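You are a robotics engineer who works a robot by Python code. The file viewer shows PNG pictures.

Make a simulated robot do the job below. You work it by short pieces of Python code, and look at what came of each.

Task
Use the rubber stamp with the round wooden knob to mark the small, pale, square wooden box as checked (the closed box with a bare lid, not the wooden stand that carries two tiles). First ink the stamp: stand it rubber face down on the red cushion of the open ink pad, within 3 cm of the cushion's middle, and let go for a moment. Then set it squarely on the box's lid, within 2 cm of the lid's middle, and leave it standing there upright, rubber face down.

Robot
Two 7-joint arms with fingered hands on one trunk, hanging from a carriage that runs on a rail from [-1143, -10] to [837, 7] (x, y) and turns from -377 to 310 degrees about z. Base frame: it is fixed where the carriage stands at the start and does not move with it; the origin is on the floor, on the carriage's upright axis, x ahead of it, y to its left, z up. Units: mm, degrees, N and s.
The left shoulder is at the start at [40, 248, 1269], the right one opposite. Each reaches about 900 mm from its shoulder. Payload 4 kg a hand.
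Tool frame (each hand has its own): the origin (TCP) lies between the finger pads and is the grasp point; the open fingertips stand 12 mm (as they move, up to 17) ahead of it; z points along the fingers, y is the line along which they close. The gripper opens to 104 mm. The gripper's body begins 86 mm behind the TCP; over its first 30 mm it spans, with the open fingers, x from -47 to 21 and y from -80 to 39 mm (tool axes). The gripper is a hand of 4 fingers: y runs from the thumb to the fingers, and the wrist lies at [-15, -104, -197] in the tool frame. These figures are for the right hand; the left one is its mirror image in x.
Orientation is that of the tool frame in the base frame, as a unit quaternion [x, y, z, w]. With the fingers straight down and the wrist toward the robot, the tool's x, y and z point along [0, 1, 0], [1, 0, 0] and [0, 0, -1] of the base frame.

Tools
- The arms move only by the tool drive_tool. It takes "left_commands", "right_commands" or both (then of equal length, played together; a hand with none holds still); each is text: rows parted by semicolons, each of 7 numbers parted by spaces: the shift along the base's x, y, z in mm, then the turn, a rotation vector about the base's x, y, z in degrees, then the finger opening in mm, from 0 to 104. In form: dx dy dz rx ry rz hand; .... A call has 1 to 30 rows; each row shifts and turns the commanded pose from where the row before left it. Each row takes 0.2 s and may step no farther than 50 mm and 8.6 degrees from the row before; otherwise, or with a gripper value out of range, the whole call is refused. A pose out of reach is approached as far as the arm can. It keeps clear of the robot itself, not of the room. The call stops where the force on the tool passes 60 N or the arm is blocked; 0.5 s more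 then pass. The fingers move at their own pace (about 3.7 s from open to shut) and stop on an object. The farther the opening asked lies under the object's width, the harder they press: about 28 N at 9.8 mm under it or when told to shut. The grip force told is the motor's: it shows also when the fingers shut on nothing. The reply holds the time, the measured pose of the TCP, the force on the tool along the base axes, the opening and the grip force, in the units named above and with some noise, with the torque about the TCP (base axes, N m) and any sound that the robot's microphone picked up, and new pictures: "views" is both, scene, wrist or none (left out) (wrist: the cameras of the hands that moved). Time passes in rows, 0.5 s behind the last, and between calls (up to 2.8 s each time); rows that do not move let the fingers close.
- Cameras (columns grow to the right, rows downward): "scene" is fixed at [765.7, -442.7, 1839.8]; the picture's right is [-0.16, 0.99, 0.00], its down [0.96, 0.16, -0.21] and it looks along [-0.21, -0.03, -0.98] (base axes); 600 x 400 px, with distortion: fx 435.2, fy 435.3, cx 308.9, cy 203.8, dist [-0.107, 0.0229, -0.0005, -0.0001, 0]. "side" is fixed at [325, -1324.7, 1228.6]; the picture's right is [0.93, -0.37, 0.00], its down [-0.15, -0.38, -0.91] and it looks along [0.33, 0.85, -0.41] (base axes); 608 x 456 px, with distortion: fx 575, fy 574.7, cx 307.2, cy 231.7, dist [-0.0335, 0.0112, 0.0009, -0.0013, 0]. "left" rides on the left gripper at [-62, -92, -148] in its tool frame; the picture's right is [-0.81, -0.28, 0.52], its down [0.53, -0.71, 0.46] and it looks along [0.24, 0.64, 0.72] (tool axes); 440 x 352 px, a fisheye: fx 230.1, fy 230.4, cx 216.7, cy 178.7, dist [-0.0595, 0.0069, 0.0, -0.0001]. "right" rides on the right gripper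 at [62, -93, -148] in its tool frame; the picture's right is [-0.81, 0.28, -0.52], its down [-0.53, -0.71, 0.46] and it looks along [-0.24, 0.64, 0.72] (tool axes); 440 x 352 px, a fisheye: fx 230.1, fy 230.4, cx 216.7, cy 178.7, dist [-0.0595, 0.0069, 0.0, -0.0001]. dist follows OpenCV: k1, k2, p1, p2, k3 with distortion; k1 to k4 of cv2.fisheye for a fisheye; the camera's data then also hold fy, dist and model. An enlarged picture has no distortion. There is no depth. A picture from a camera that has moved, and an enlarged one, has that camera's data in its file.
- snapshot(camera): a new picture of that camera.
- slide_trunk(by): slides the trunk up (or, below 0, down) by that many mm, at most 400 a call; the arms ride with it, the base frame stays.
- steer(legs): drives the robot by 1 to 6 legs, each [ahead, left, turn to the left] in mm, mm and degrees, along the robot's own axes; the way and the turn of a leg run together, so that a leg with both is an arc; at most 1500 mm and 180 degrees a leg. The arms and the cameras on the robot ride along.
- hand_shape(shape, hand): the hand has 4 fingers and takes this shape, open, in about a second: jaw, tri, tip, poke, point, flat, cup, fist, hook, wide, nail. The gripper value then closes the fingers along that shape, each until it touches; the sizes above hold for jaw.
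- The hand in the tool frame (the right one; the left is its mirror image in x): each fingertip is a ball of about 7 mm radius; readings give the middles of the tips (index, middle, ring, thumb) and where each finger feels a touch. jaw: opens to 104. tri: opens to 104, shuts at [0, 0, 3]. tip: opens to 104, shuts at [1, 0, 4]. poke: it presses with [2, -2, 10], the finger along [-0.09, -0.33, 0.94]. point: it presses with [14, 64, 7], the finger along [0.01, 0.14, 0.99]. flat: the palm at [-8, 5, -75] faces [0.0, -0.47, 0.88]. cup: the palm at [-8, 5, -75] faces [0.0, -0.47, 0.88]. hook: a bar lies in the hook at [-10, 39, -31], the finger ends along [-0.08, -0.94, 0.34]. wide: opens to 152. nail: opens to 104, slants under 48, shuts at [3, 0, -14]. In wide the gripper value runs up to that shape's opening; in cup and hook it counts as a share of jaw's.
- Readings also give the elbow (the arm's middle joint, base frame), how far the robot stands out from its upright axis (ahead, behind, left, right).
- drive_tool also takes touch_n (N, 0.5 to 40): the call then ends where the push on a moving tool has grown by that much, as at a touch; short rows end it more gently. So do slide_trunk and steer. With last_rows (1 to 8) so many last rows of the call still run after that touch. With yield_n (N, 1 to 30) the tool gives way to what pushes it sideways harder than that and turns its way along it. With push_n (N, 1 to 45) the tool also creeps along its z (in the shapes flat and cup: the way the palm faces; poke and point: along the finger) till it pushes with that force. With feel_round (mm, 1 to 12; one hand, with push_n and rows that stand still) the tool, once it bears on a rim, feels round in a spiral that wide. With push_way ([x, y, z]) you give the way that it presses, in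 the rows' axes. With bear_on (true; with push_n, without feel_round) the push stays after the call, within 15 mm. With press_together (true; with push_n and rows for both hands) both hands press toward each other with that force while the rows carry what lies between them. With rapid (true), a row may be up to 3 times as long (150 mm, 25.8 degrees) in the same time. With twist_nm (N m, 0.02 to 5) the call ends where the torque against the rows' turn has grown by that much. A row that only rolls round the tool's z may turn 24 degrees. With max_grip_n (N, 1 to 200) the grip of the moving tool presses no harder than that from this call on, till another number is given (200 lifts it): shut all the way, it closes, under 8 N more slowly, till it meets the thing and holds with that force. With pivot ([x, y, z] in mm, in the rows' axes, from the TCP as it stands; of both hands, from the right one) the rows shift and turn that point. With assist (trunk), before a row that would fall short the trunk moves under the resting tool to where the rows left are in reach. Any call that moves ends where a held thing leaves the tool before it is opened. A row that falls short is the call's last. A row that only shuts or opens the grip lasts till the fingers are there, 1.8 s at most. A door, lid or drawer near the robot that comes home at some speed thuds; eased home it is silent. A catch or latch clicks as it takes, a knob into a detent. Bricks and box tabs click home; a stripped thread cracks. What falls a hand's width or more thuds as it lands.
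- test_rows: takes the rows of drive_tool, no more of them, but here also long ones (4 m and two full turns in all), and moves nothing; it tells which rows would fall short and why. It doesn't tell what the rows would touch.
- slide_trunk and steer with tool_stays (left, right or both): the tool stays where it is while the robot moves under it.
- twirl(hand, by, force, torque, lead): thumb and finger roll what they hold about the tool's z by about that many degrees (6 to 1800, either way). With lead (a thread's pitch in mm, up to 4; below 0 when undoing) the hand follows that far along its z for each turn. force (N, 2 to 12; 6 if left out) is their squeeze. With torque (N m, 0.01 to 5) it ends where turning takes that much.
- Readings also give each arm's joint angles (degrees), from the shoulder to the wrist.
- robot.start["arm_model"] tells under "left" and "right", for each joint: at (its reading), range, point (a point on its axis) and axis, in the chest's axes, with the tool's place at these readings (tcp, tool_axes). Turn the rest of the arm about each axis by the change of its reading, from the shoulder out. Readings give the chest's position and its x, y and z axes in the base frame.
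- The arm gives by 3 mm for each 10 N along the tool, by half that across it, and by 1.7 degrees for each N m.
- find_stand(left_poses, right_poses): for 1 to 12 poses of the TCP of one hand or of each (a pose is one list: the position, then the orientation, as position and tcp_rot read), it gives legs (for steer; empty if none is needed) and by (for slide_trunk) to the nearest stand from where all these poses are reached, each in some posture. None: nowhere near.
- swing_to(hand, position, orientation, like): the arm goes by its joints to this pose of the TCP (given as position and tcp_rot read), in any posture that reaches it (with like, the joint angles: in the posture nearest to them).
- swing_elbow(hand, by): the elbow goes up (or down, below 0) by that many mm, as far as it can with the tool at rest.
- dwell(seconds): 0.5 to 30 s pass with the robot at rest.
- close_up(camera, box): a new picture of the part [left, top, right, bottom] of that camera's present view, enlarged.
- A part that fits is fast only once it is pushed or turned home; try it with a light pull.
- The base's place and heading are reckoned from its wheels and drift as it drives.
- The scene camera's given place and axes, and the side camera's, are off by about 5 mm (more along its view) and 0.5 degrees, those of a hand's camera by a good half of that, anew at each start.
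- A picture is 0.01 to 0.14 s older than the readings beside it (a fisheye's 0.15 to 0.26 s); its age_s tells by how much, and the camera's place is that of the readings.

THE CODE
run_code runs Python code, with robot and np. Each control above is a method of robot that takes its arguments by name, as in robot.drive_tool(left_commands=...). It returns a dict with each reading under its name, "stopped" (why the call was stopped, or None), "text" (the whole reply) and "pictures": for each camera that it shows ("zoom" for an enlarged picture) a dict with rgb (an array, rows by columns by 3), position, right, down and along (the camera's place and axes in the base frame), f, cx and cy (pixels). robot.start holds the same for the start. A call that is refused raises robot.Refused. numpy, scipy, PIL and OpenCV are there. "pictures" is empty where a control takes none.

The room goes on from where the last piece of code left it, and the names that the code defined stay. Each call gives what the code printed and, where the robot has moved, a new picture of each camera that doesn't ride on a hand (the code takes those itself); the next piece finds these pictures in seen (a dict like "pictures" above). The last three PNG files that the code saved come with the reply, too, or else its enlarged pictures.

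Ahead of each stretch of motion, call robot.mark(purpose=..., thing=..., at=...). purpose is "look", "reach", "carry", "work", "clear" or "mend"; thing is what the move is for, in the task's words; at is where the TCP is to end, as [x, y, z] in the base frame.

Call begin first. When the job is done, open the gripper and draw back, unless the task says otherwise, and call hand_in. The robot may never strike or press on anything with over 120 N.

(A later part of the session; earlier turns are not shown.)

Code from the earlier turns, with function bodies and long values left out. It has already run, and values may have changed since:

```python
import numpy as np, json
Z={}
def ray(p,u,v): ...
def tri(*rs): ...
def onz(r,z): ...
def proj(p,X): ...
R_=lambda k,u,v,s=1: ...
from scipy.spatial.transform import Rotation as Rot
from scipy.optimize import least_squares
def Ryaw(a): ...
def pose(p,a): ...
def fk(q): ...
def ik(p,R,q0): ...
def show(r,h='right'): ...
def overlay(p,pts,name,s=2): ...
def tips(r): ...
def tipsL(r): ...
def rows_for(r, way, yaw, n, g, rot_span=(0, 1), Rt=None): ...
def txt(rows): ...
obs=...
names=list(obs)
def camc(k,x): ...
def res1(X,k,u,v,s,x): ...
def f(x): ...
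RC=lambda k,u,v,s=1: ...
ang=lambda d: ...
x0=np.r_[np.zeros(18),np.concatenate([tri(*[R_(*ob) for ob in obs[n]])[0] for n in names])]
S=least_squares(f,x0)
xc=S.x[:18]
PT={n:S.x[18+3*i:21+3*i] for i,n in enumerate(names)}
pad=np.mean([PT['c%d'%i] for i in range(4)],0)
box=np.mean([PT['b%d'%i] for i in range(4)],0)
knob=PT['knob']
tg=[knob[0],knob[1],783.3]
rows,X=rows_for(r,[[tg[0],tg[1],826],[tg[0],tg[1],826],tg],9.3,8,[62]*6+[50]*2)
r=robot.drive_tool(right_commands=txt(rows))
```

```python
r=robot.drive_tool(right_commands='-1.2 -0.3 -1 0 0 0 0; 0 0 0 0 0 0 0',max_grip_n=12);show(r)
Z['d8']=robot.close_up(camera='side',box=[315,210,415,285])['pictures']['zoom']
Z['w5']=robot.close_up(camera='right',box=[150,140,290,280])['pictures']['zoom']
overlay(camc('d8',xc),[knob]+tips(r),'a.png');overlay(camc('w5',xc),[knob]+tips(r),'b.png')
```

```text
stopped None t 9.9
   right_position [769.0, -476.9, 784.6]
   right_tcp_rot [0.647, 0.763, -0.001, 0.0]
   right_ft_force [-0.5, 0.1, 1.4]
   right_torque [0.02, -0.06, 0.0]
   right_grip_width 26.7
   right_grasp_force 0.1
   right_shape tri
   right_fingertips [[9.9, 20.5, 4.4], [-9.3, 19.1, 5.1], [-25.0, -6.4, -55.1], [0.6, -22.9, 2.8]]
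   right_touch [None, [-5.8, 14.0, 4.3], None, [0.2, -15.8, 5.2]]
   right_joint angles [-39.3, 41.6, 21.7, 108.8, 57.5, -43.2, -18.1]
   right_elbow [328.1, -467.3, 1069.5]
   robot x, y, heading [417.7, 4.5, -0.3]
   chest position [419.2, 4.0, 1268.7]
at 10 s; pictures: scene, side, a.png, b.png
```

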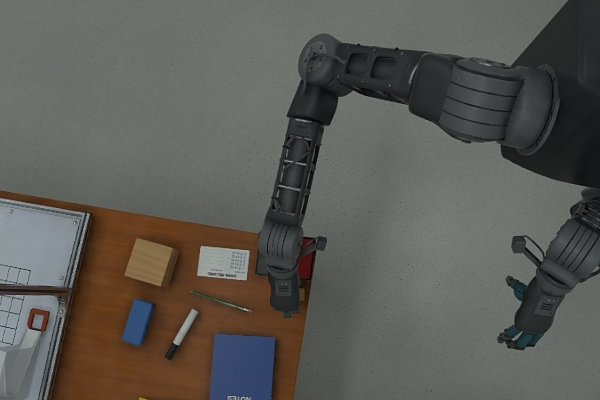

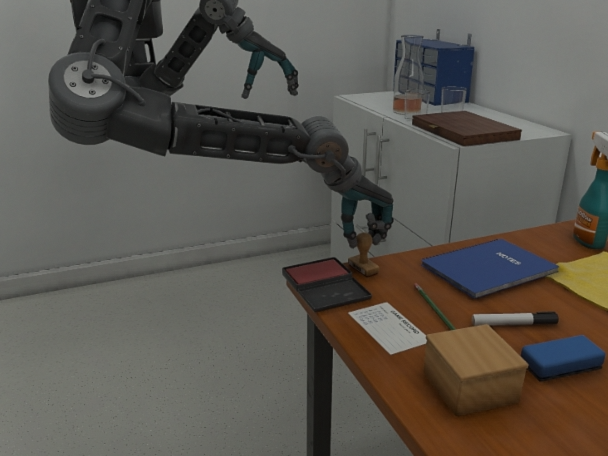

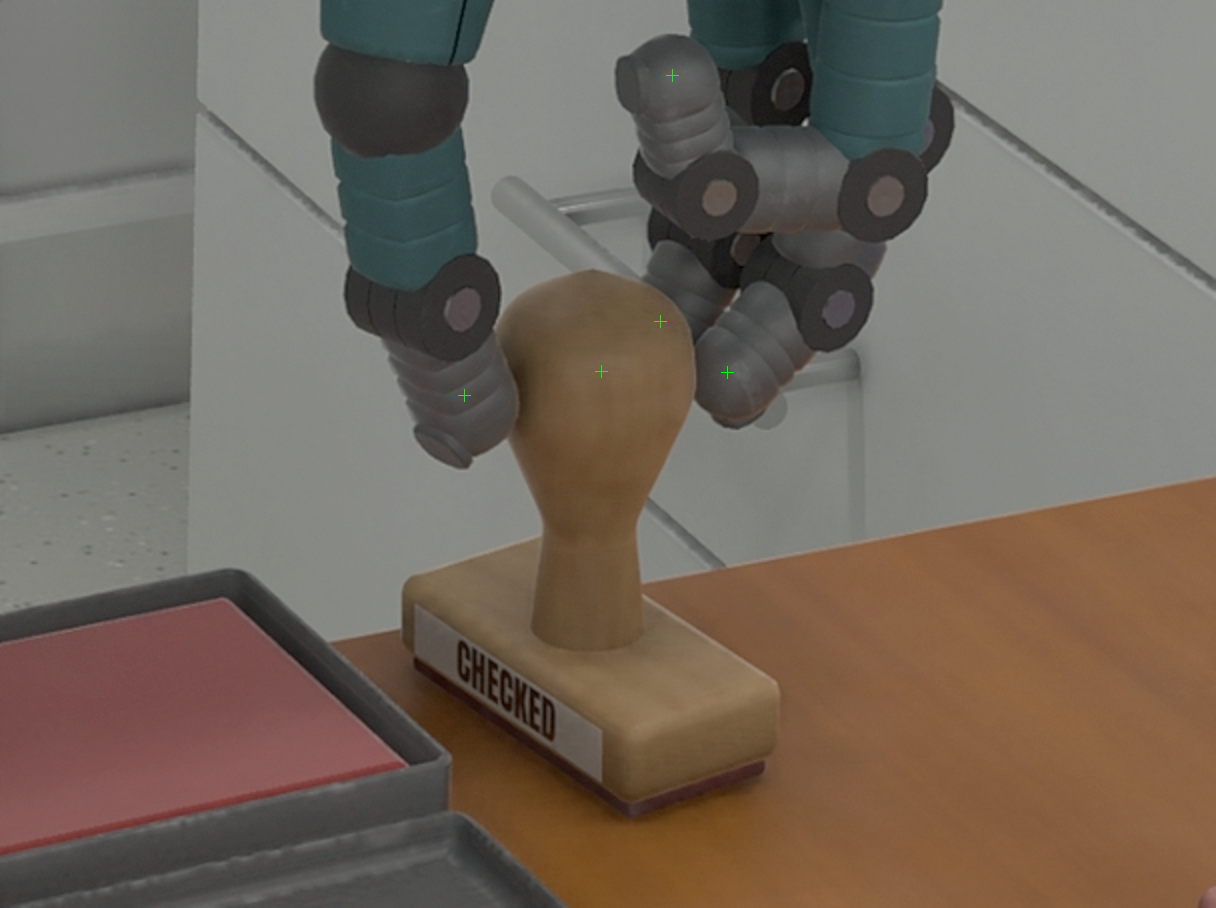

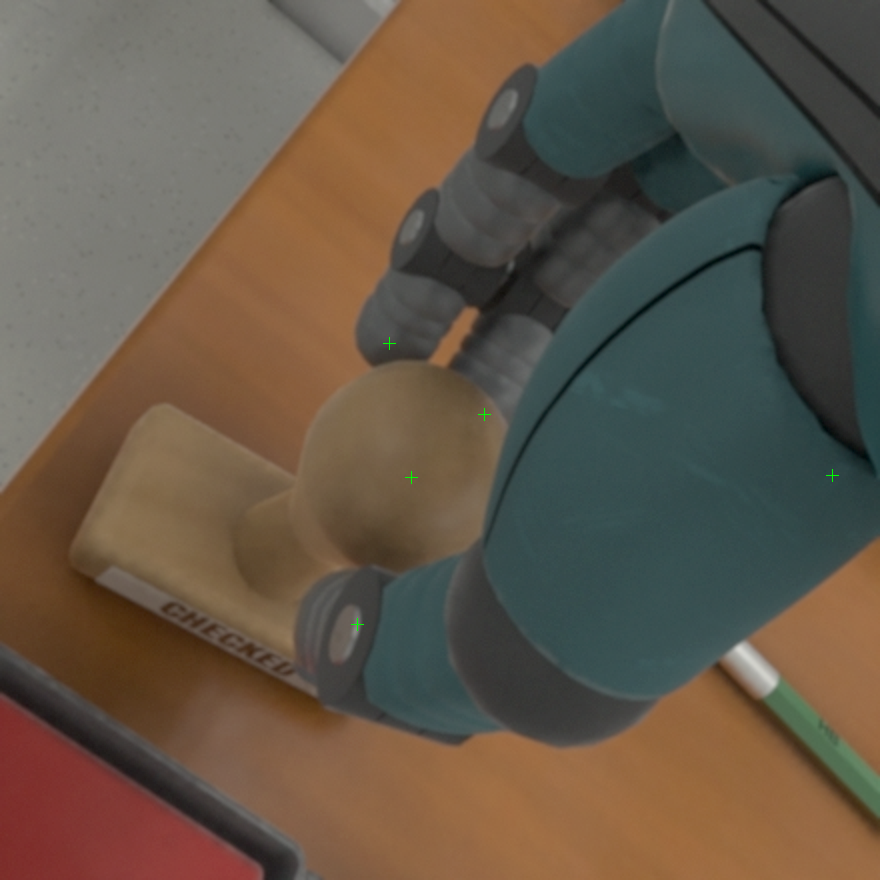

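```python
r=robot.drive_tool(right_commands='0 0 0 0 0 0 0');show(r)
Z['d8']=robot.close_up(camera='side',box=[315,210,415,285])['pictures']['zoom']
Z['w5']=robot.close_up(camera='right',box=[150,140,290,280])['pictures']['zoom']
overlay(camc('d8',xc),[knob]+tips(r),'a.png');overlay(camc('w5',xc),[knob]+tips(r),'b.png')
```

```text
stopped None t 10.6
   right_position [768.8, -477.0, 784.4]
   right_tcp_rot [0.647, 0.763, -0.001, 0.0]
   right_ft_force [-0.1, -0.4, 0.3]
   right_mean force [0.09, 0.19, 0.19]
   right_torque [-0.02, 0.01, -0.04]
   right_grip_width 23.9
   right_grasp_force 8.9
   right_shape tri
   right_fingertips [[9.5, 18.1, 3.9], [-8.0, 17.8, 3.3], [-24.7, -6.6, -59.9], [1.2, -21.8, 3.2]]
   right_touch [[5.5, 13.0, 3.4], [-5.5, 12.8, 2.3], None, [0.2, -16.1, 3.5]]
   right_joint angles [-39.3, 41.7, 21.7, 108.8, 57.5, -43.2, -18.1]
   right_elbow [328.1, -467.3, 1069.5]
   robot x, y, heading [417.7, 4.5, -0.3]
   chest position [419.1, 4.0, 1268.7]
at 11 s; pictures: scene, side, a.png, b.png
```

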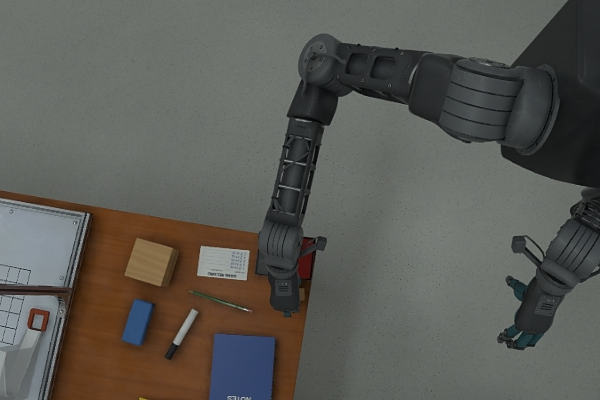

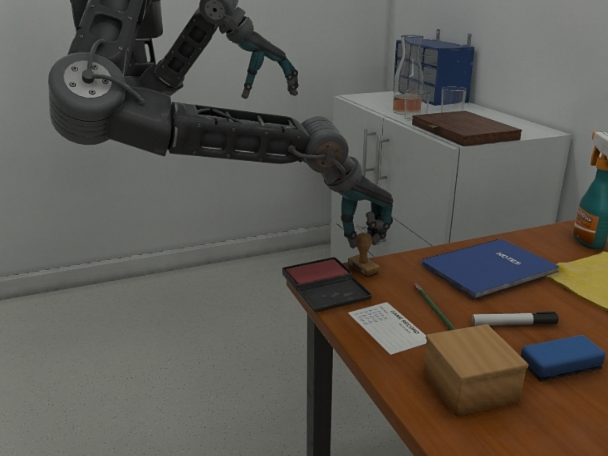

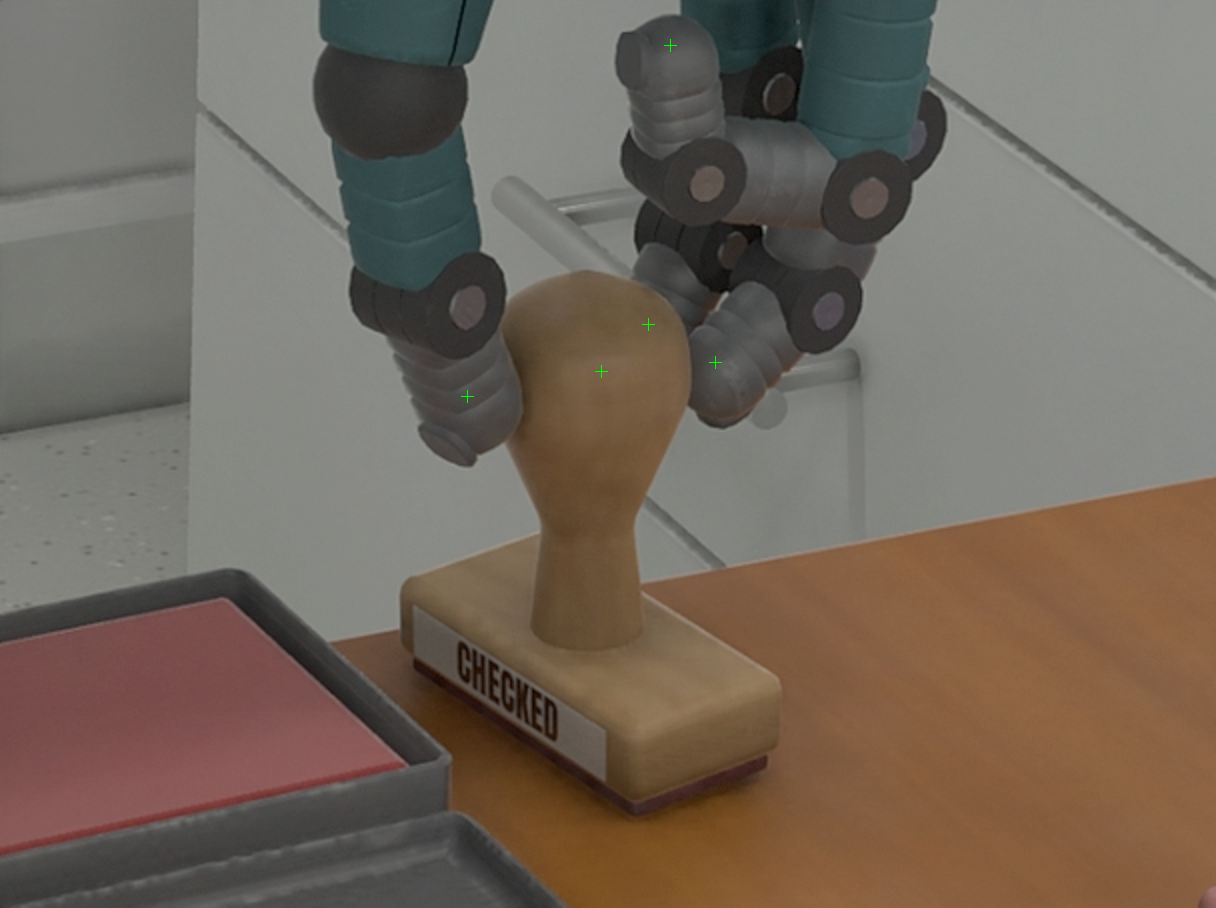

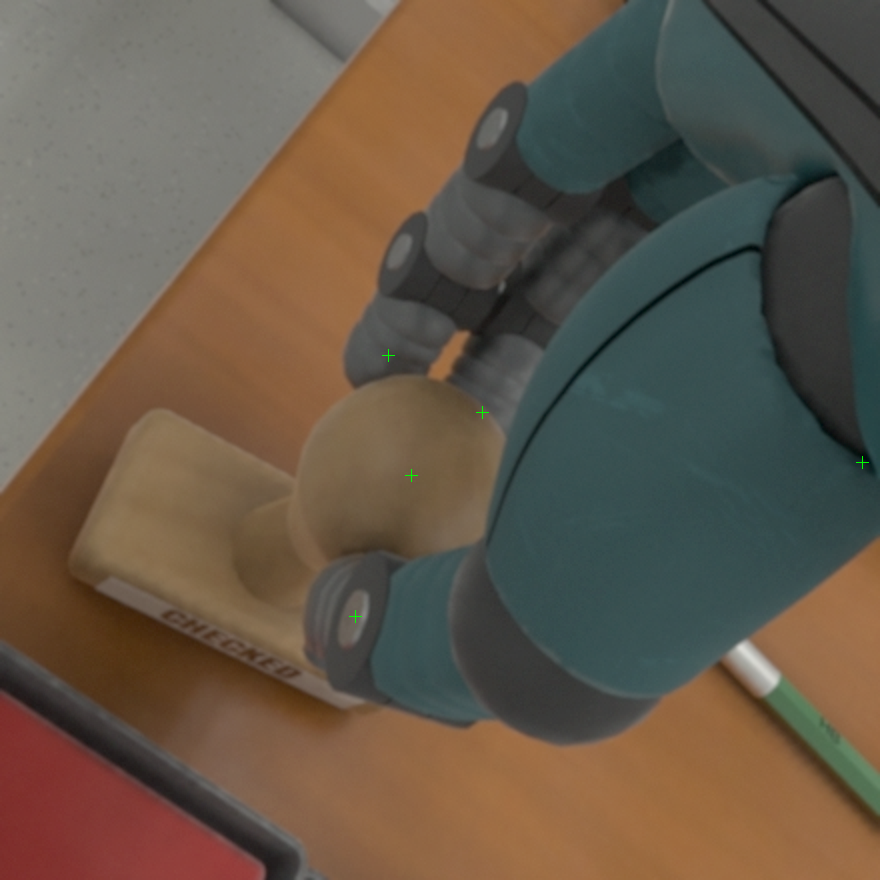

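```python
Rg=Rot.from_quat(r['right_tcp_rot']).as_matrix()
face_t=Rg.T@(np.array([770.8,-477.2,721.5])-np.array(r['right_position']));print(face_t)
Rt=Rot.from_euler('z',-97,degrees=True).as_matrix()@Rot.from_rotvec(Rg[:,0]*np.radians(2.0)).as_matrix()@Rg
tp=pad-Rt@face_t;print(tp)
robot.mark(purpose='carry',thing='rubber stamp onto the red cushion of the ink pad',at=[round(float(x),1) for x in tp])
p=np.array(r['right_position'])
rows,X=rows_for(r,[p+[0,0,62],[tp[0],tp[1],850],tp+[0,0,14]],None,18,0,rot_span=(0.14,1),Rt=Rt)
print(np.c_[X[1:],np.array(rows)[:,5]].round(1))
t=robot.test_rows(right_commands=txt(rows))['text'];print(t)
if 'every row' in t:
    r=robot.drive_tool(right_commands=txt(rows));show(r)
    Z['d9']=robot.close_up(camera='side',box=[268,215,378,297])['pictures']['zoom']
    Z['w6']=robot.close_up(camera='right',box=[120,140,280,300])['pictures']['zoom']
    overlay(camc('d9',xc),[pad]+tips(r),'a.png');overlay(camc('w6',xc),[pad]+tips(r),'b.png')
```

```text
[-0.44284882  2.0363313  62.89759327]
[ 677.90450851 -474.06952265  796.55044742]
[[ 768.8 -477.   786.3   -0. ]
 [ 768.5 -477.   790.4   -0. ]
 [ 767.6 -477.   796.1   -0. ]
 [ 765.7 -476.9  803.    -3.7]
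 [ 762.2 -476.8  810.4   -5.2]
 [ 756.8 -476.6  817.8   -6.2]
 [ 749.6 -476.4  824.5   -7. ]
 [ 740.9 -476.1  829.9   -7.6]
 [ 731.1 -475.8  833.7   -8. ]
 [ 720.8 -475.5  835.9   -8.2]
 [ 710.6 -475.1  836.3   -8.3]
 [ 700.8 -474.8  834.9   -8.1]
 [ 692.2 -474.5  831.9   -7.8]
 [ 685.4 -474.3  827.3   -7.3]
 [ 680.9 -474.2  821.8   -6.7]
 [ 678.7 -474.1  816.5   -5.8]
 [ 678.  -474.1  812.5   -4.5]
 [ 677.9 -474.1  810.6   -2.6]]
every row is in reach
right fingertips at the last pose, as now bent (base frame): [[688.0, -491.0, 806.0], [671.0, -492.0, 806.0], [653.0, -470.0, 869.0], [678.0, -452.0, 808.0]]
stopped None t 14.6
   right_position [678.5, -474.6, 810.1]
   right_tcp_rot [1.0, 0.022, 0.0, -0.016]
   right_ft_force [0.2, -0.1, -1.1]
   right_torque [0.03, -0.01, -0.02]
   right_grip_width 23.7
   right_grasp_force 11.6
   right_shape tri
   right_fingertips [[9.5, 18.1, 3.9], [-9.3, 17.4, 4.4], [-25.2, -3.4, -66.4], [1.2, -21.8, 3.2]]
   right_touch [[7.4, 13.0, 3.0], [-6.6, 13.0, 2.6], None, [-0.3, -16.6, 3.7]]
   right_joint angles [-33.3, 13.6, 18.4, 128.0, -13.3, -91.7, 78.7]
   right_elbow [308.0, -331.4, 992.2]
   robot x, y, heading [417.7, 4.5, -0.3]
   chest position [419.1, 3.9, 1267.8]
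at 15 s; pictures: scene, side, a.png, b.png
```

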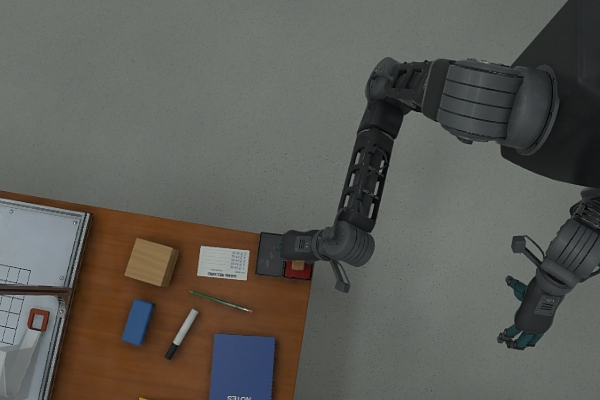

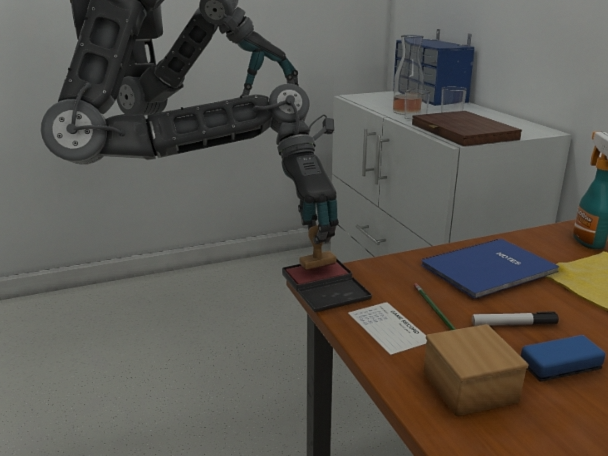

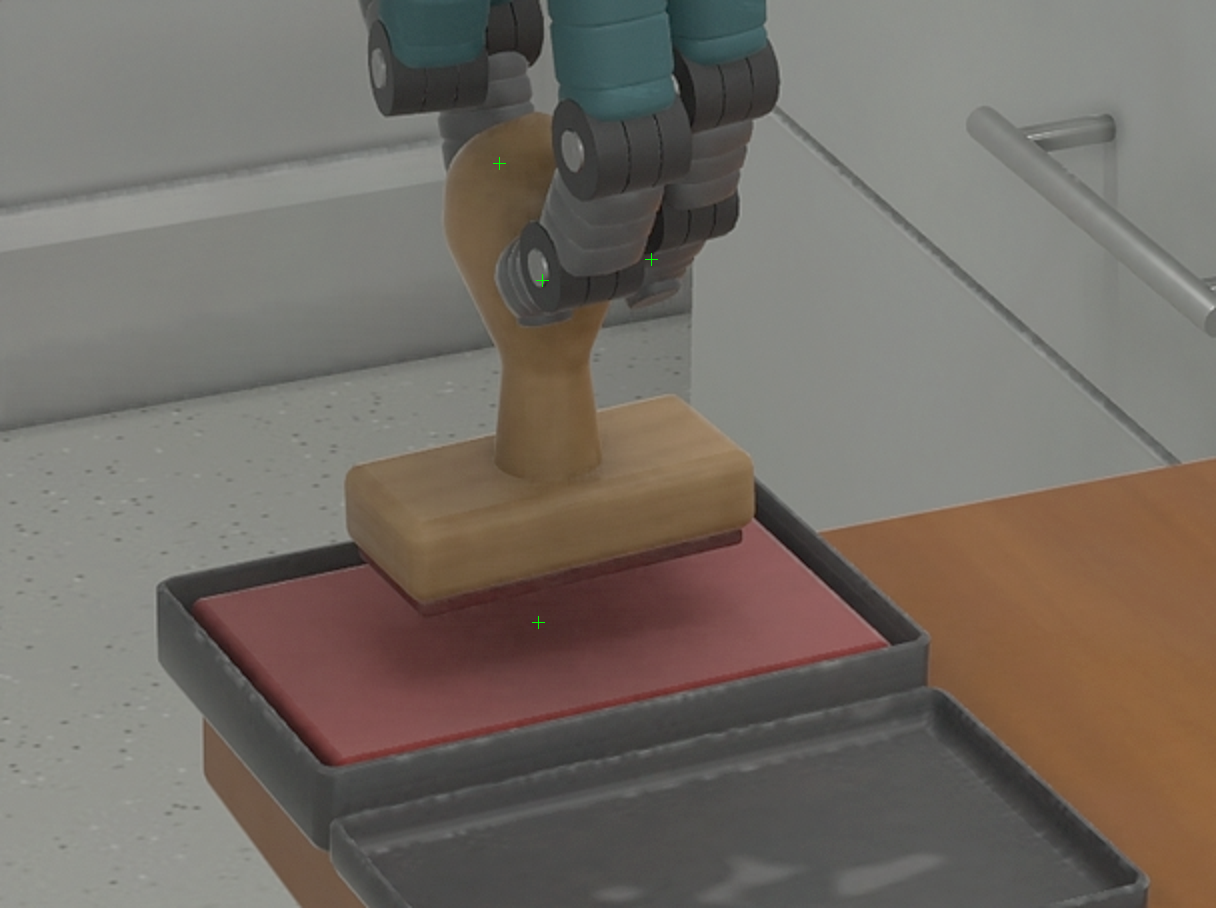

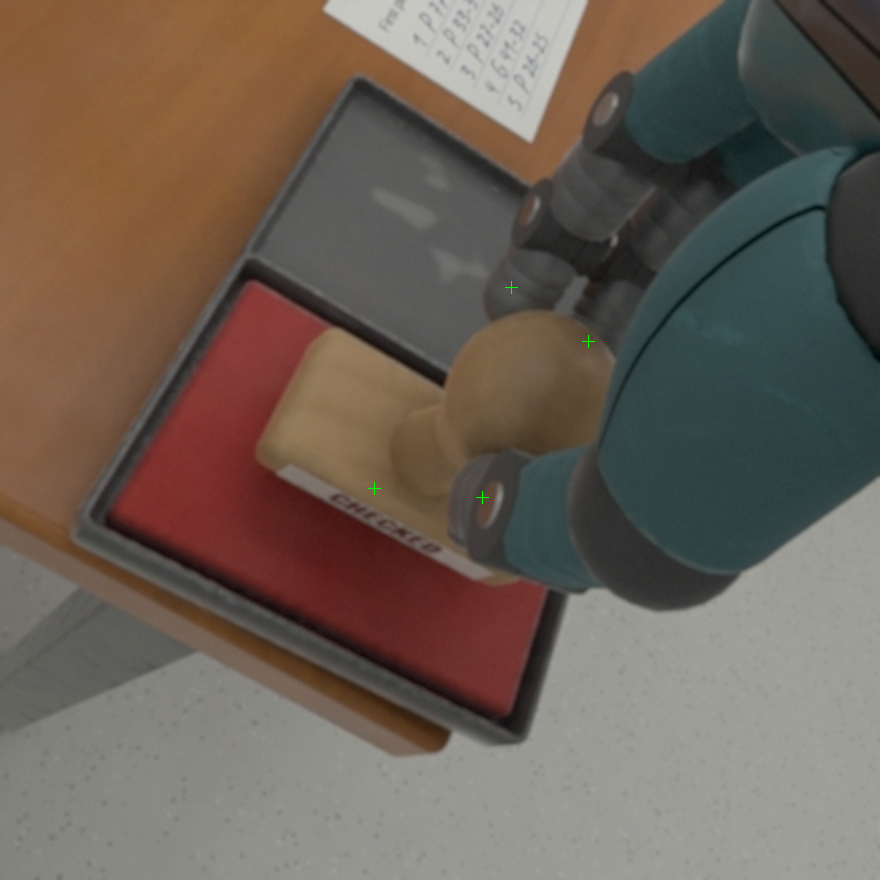

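```python
rows=[[-0.7,0.3,-4.5,0,0,0,0]]*2+[[0,0,-2.5,0,0,0,0]]+[[0,0,-1.5,0,0,0,0]]*5
r=robot.drive_tool(right_commands=txt(rows),touch_n=2.5);show(r)
Z['d9']=robot.close_up(camera='side',box=[268,215,378,297])['pictures']['zoom']
Z['w6']=robot.close_up(camera='right',box=[120,140,280,300])['pictures']['zoom']
overlay(camc('d9',xc),[pad]+tips(r),'a.png');overlay(camc('w6',xc),[pad]+tips(r),'b.png')
```

```text
stopped stopped in row 7 (right hand): the force on the tool changed by as much as was asked; the commanded pose now lies on the row's line, as far along as the tool got t 16.5
   right_position [677.2, -473.0, 797.9]
   right_tcp_rot [1.0, 0.023, 0.0, -0.016]
   right_ft_force [-0.6, 0.3, 0.3]
   right_torque [-0.01, 0.03, 0.0]
   right_grip_width 24.4
   right_grasp_force 11.8
   right_shape tri
   right_fingertips [[9.5, 18.1, 3.9], [-9.3, 17.4, 4.4], [-25.2, -3.4, -66.4], [0.5, -22.8, 2.5]]
   right_touch [[6.8, 12.6, 1.9], [-7.0, 12.7, 3.6], None, [-1.0, -16.6, 3.7]]
   right_joint angles [-33.5, 13.1, 17.9, 126.2, -14.0, -89.7, 79.3]
   right_elbow [308.0, -328.2, 986.9]
   robot x, y, heading [417.7, 4.5, -0.3]
   chest position [419.2, 4.0, 1267.8]
at 16 s; pictures: scene, side, a.png, b.png
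```

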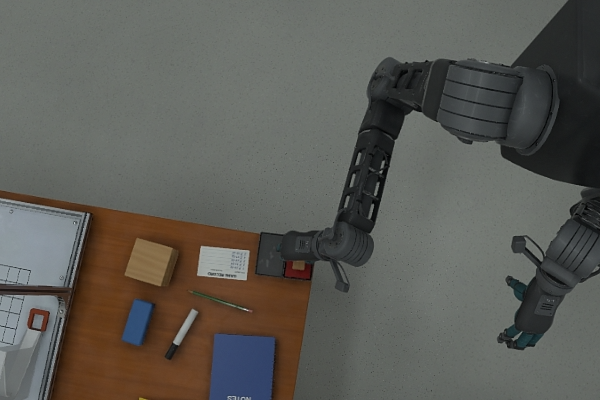

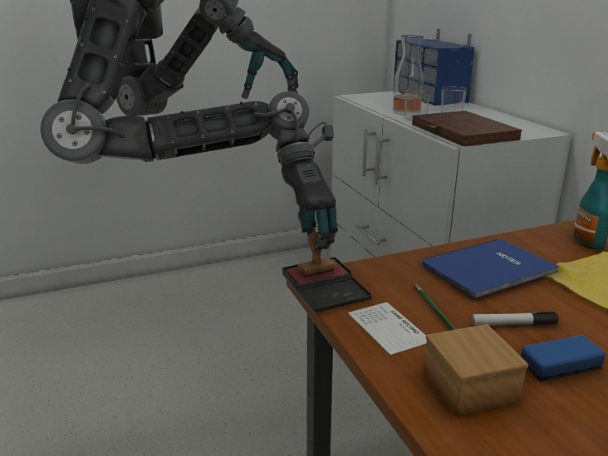

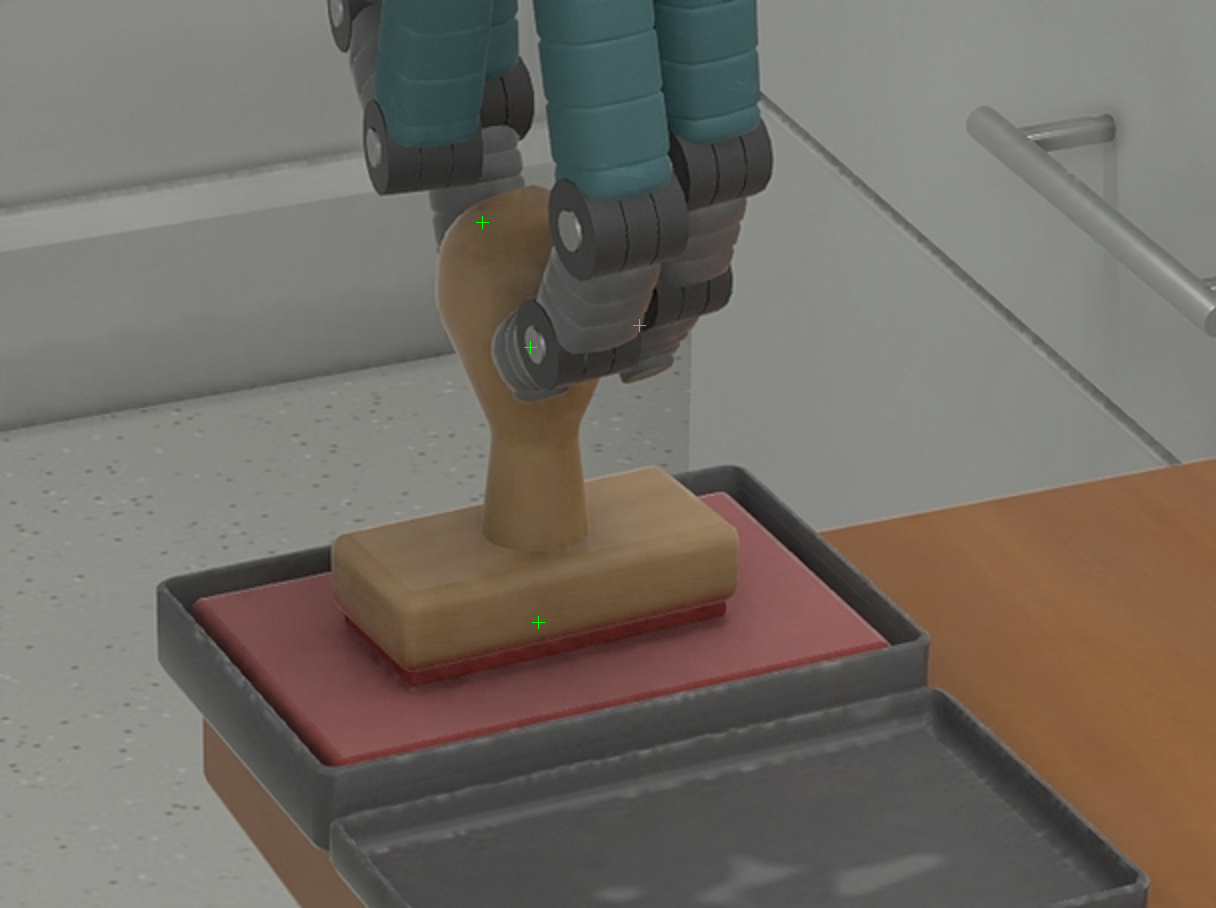

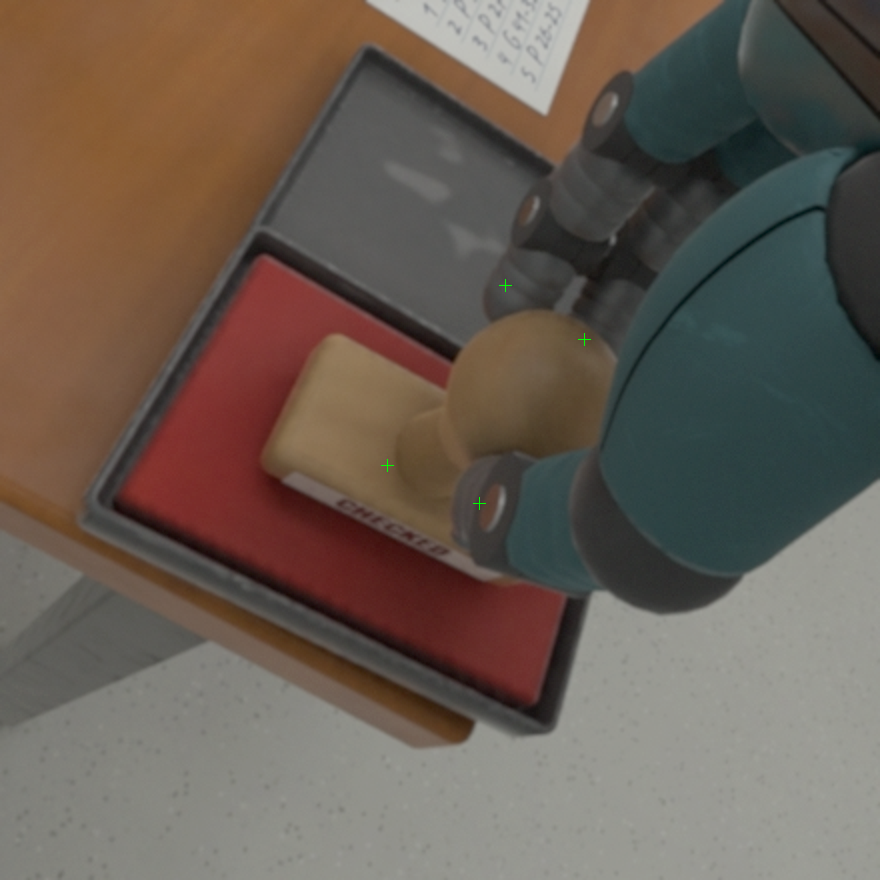

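```python
robot.mark(purpose='clear',thing='rubber stamp standing on the ink pad',at=r['right_position'])
r=robot.drive_tool(right_commands='0 0 0 0 0 0 56');show(r)
r=robot.dwell(seconds=1.2);show(r)
Z['d10']=robot.close_up(camera='side',box=[268,215,378,297])['pictures']['zoom']
Z['w7']=robot.close_up(camera='right',box=[120,140,280,300])['pictures']['zoom']
Z['s8']=robot.close_up(camera='scene',box=[245,222,345,288])['pictures']['zoom']
kp=pad+[0,0,59.3]
overlay(camc('d10',xc),[pad,kp]+tips(r),'a.png');overlay(camc('w7',xc),[pad,kp]+tips(r),'b.png');overlay(camc('s8',xc),[pad,kp],'c.png')
```

```text
stopped None t 17.7
   right_position [677.1, -472.9, 797.6]
   right_tcp_rot [1.0, 0.023, 0.0, -0.016]
   right_ft_force [0.0, -0.6, 0.6]
   right_mean force [-0.02, -0.03, 0.25]
   right_torque [-0.02, -0.02, 0.01]
   right_grip_width 56.0
   right_grasp_force 0.0
   right_shape tri
   right_fingertips [[9.4, 34.6, 3.6], [-7.3, 35.4, 4.1], [-24.5, -7.1, -56.5], [-0.8, -36.9, 3.5]]
   right_joint angles [-33.5, 13.1, 17.8, 126.2, -14.1, -89.6, 79.3]
   right_elbow [308.0, -328.2, 986.9]
   robot x, y, heading [417.7, 4.5, -0.3]
   chest position [419.1, 4.0, 1267.8]
stopped None t 18.9
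   right_position [677.2, -472.9, 797.7]
   right_tcp_rot [1.0, 0.023, 0.0, -0.016]
   right_ft_force [1.0, 0.4, -0.6]
   right_mean force [0.24, 0.04, 0.35]
   right_torque [-0.02, 0.0, 0.03]
   right_grip_width 56.5
   right_grasp_force 0.1
   right_shape tri
   right_fingertips [[9.4, 34.6, 3.6], [-7.3, 35.4, 4.1], [-24.5, -7.1, -56.5], [-0.8, -36.9, 3.5]]
   right_joint angles [-33.5, 13.1, 17.8, 126.2, -14.1, -89.6, 79.3]
   right_elbow [308.0, -328.2, 986.9]
   robot x, y, heading [417.7, 4.5, -0.3]
   chest position [419.1, 4.0, 1267.8]
at 19 s; pictures: scene, side, a.png, b.png, c.png
```

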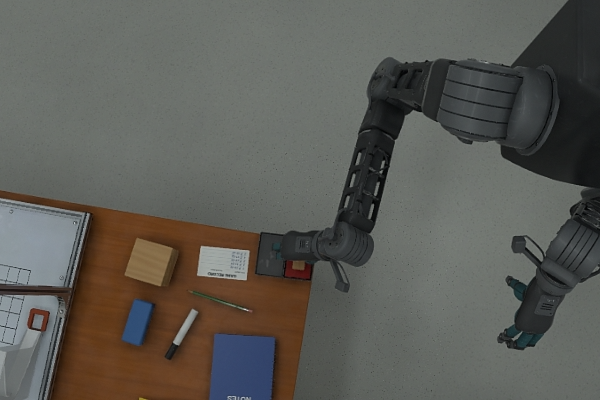

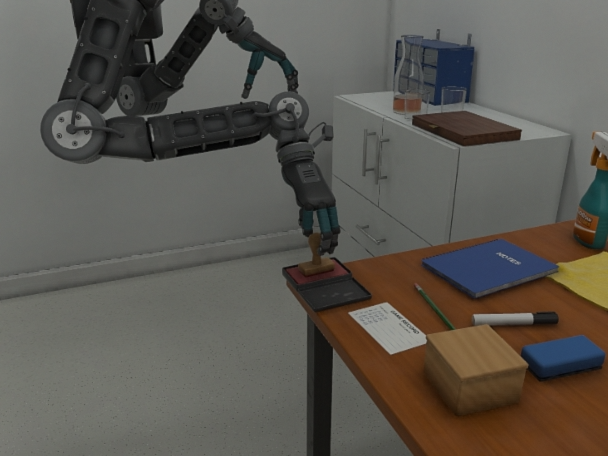

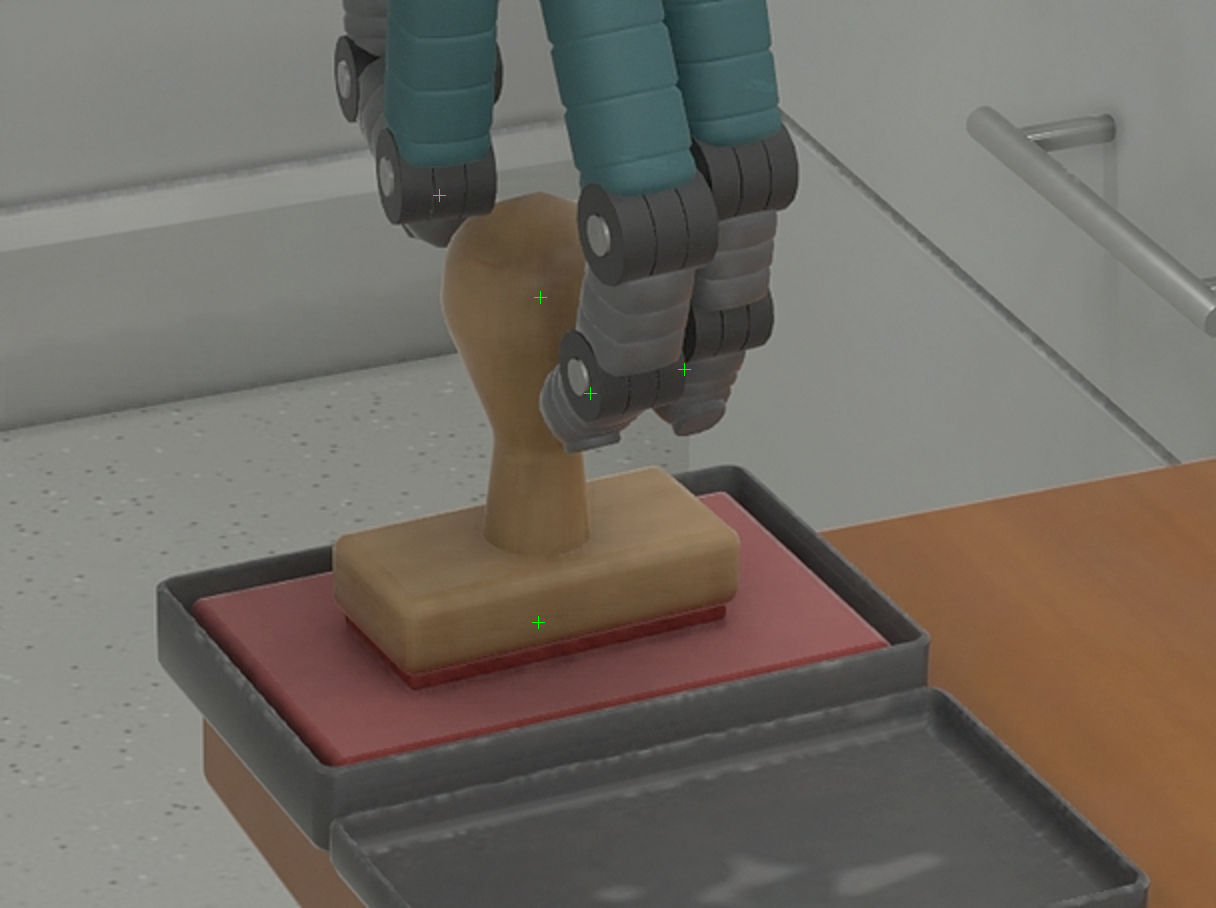

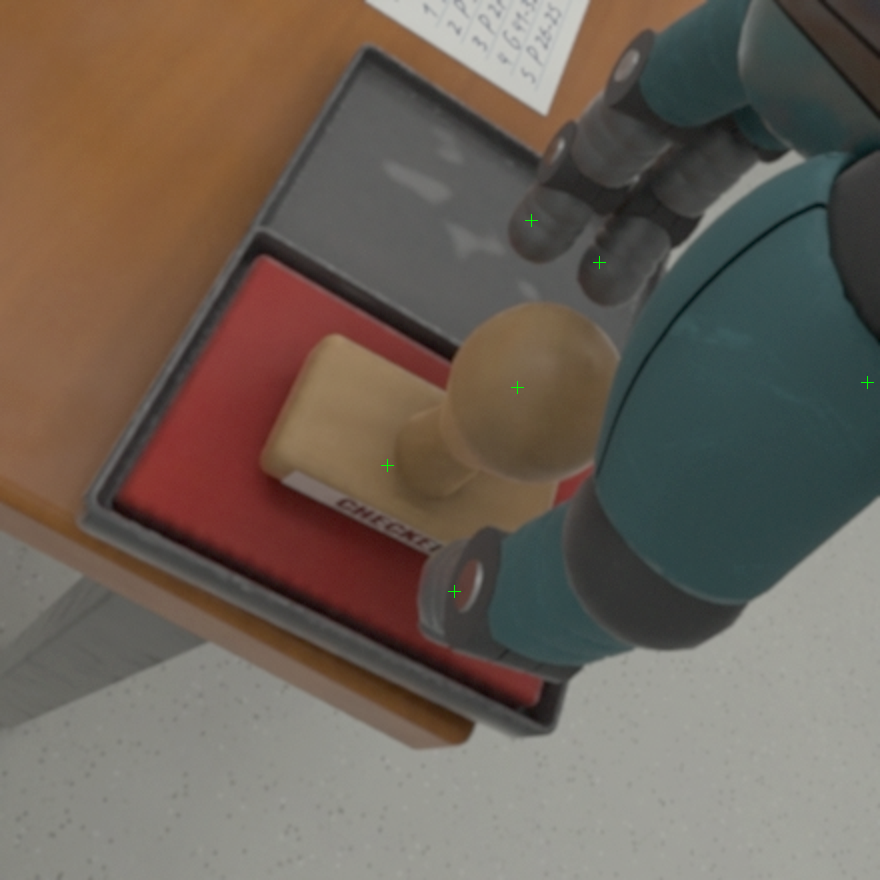

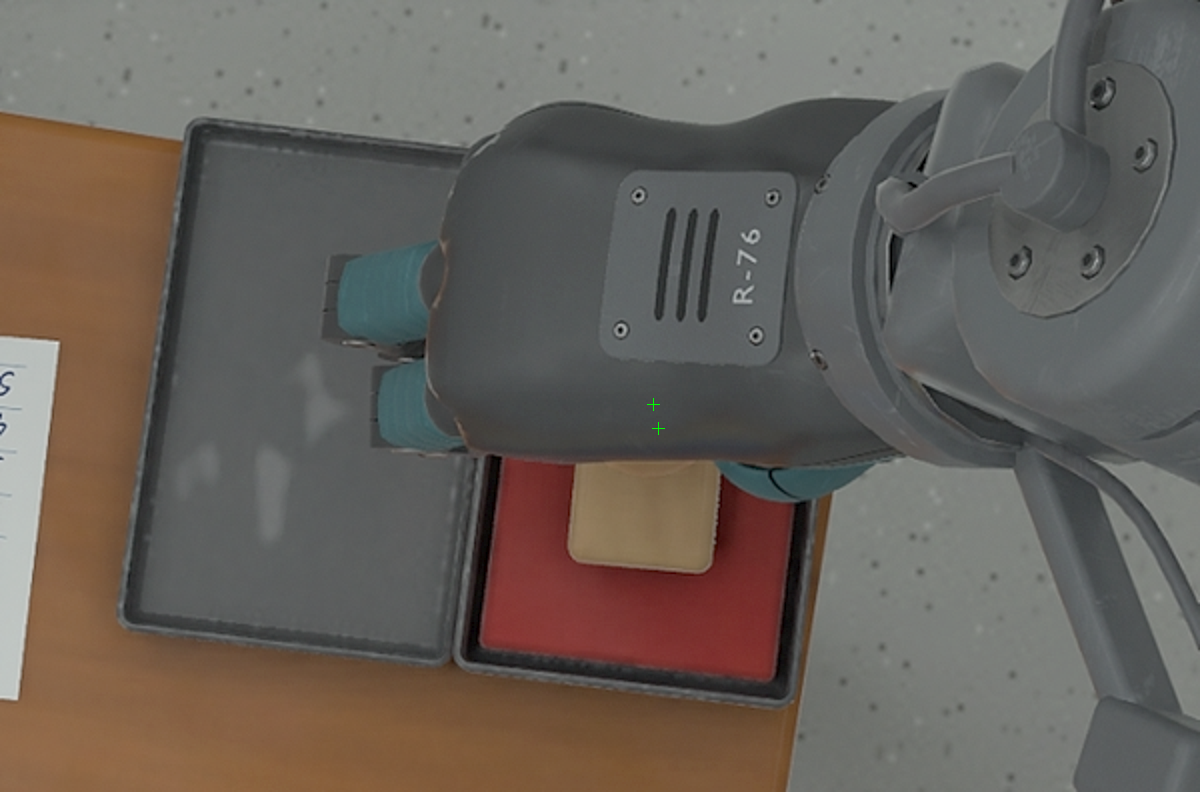

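```python
robot.mark(purpose='reach',thing='rubber stamp',at=[677.2,-473.7,796.5])
r=robot.drive_tool(right_commands='0 -0.8 -1.2 0 0 0 56; 0 0 0 0 0 0 0; 0 0 0 0 0 0 0',max_grip_n=12);show(r)
Z['d10']=robot.close_up(camera='side',box=[268,215,378,297])['pictures']['zoom']
Z['w7']=robot.close_up(camera='right',box=[120,140,280,300])['pictures']['zoom']
Z['s9']=robot.close_up(camera='scene',box=[105,220,205,305])['pictures']['zoom']
BC=[PT['b%d'%i] for i in range(4)]
overlay(camc('d10',xc),[pad,kp]+tips(r),'a.png');overlay(camc('w7',xc),[pad,kp]+tips(r),'b.png');overlay(camc('s9',xc),[box]+BC,'c.png')
```

```text
stopped None t 21.2
   right_position [676.2, -474.8, 794.5]
   right_tcp_rot [1.0, 0.023, 0.0, -0.016]
   right_ft_force [-0.2, 0.5, 0.6]
   right_mean force [-0.14, 0.16, 0.17]
   right_torque [-0.01, 0.0, 0.02]
   right_grip_width 21.1
   right_grasp_force 12.5
   right_shape tri
   right_fingertips [[9.9, 15.4, 4.5], [-8.9, 16.0, 3.9], [-24.5, -5.9, -62.7], [-0.1, -21.9, 2.8]]
   right_touch [[7.1, 11.1, 3.1], [-7.0, 12.3, 3.3], None, [0.5, -16.8, 2.7]]
   right_joint angles [-33.5, 13.0, 17.8, 126.0, -14.1, -89.5, 79.4]
   right_elbow [306.5, -329.5, 990.6]
   robot x, y, heading [417.7, 4.5, -0.3]
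   chest position [419.1, 4.1, 1267.8]
at 21 s; pictures: scene, side, a.png, b.png, c.png
```

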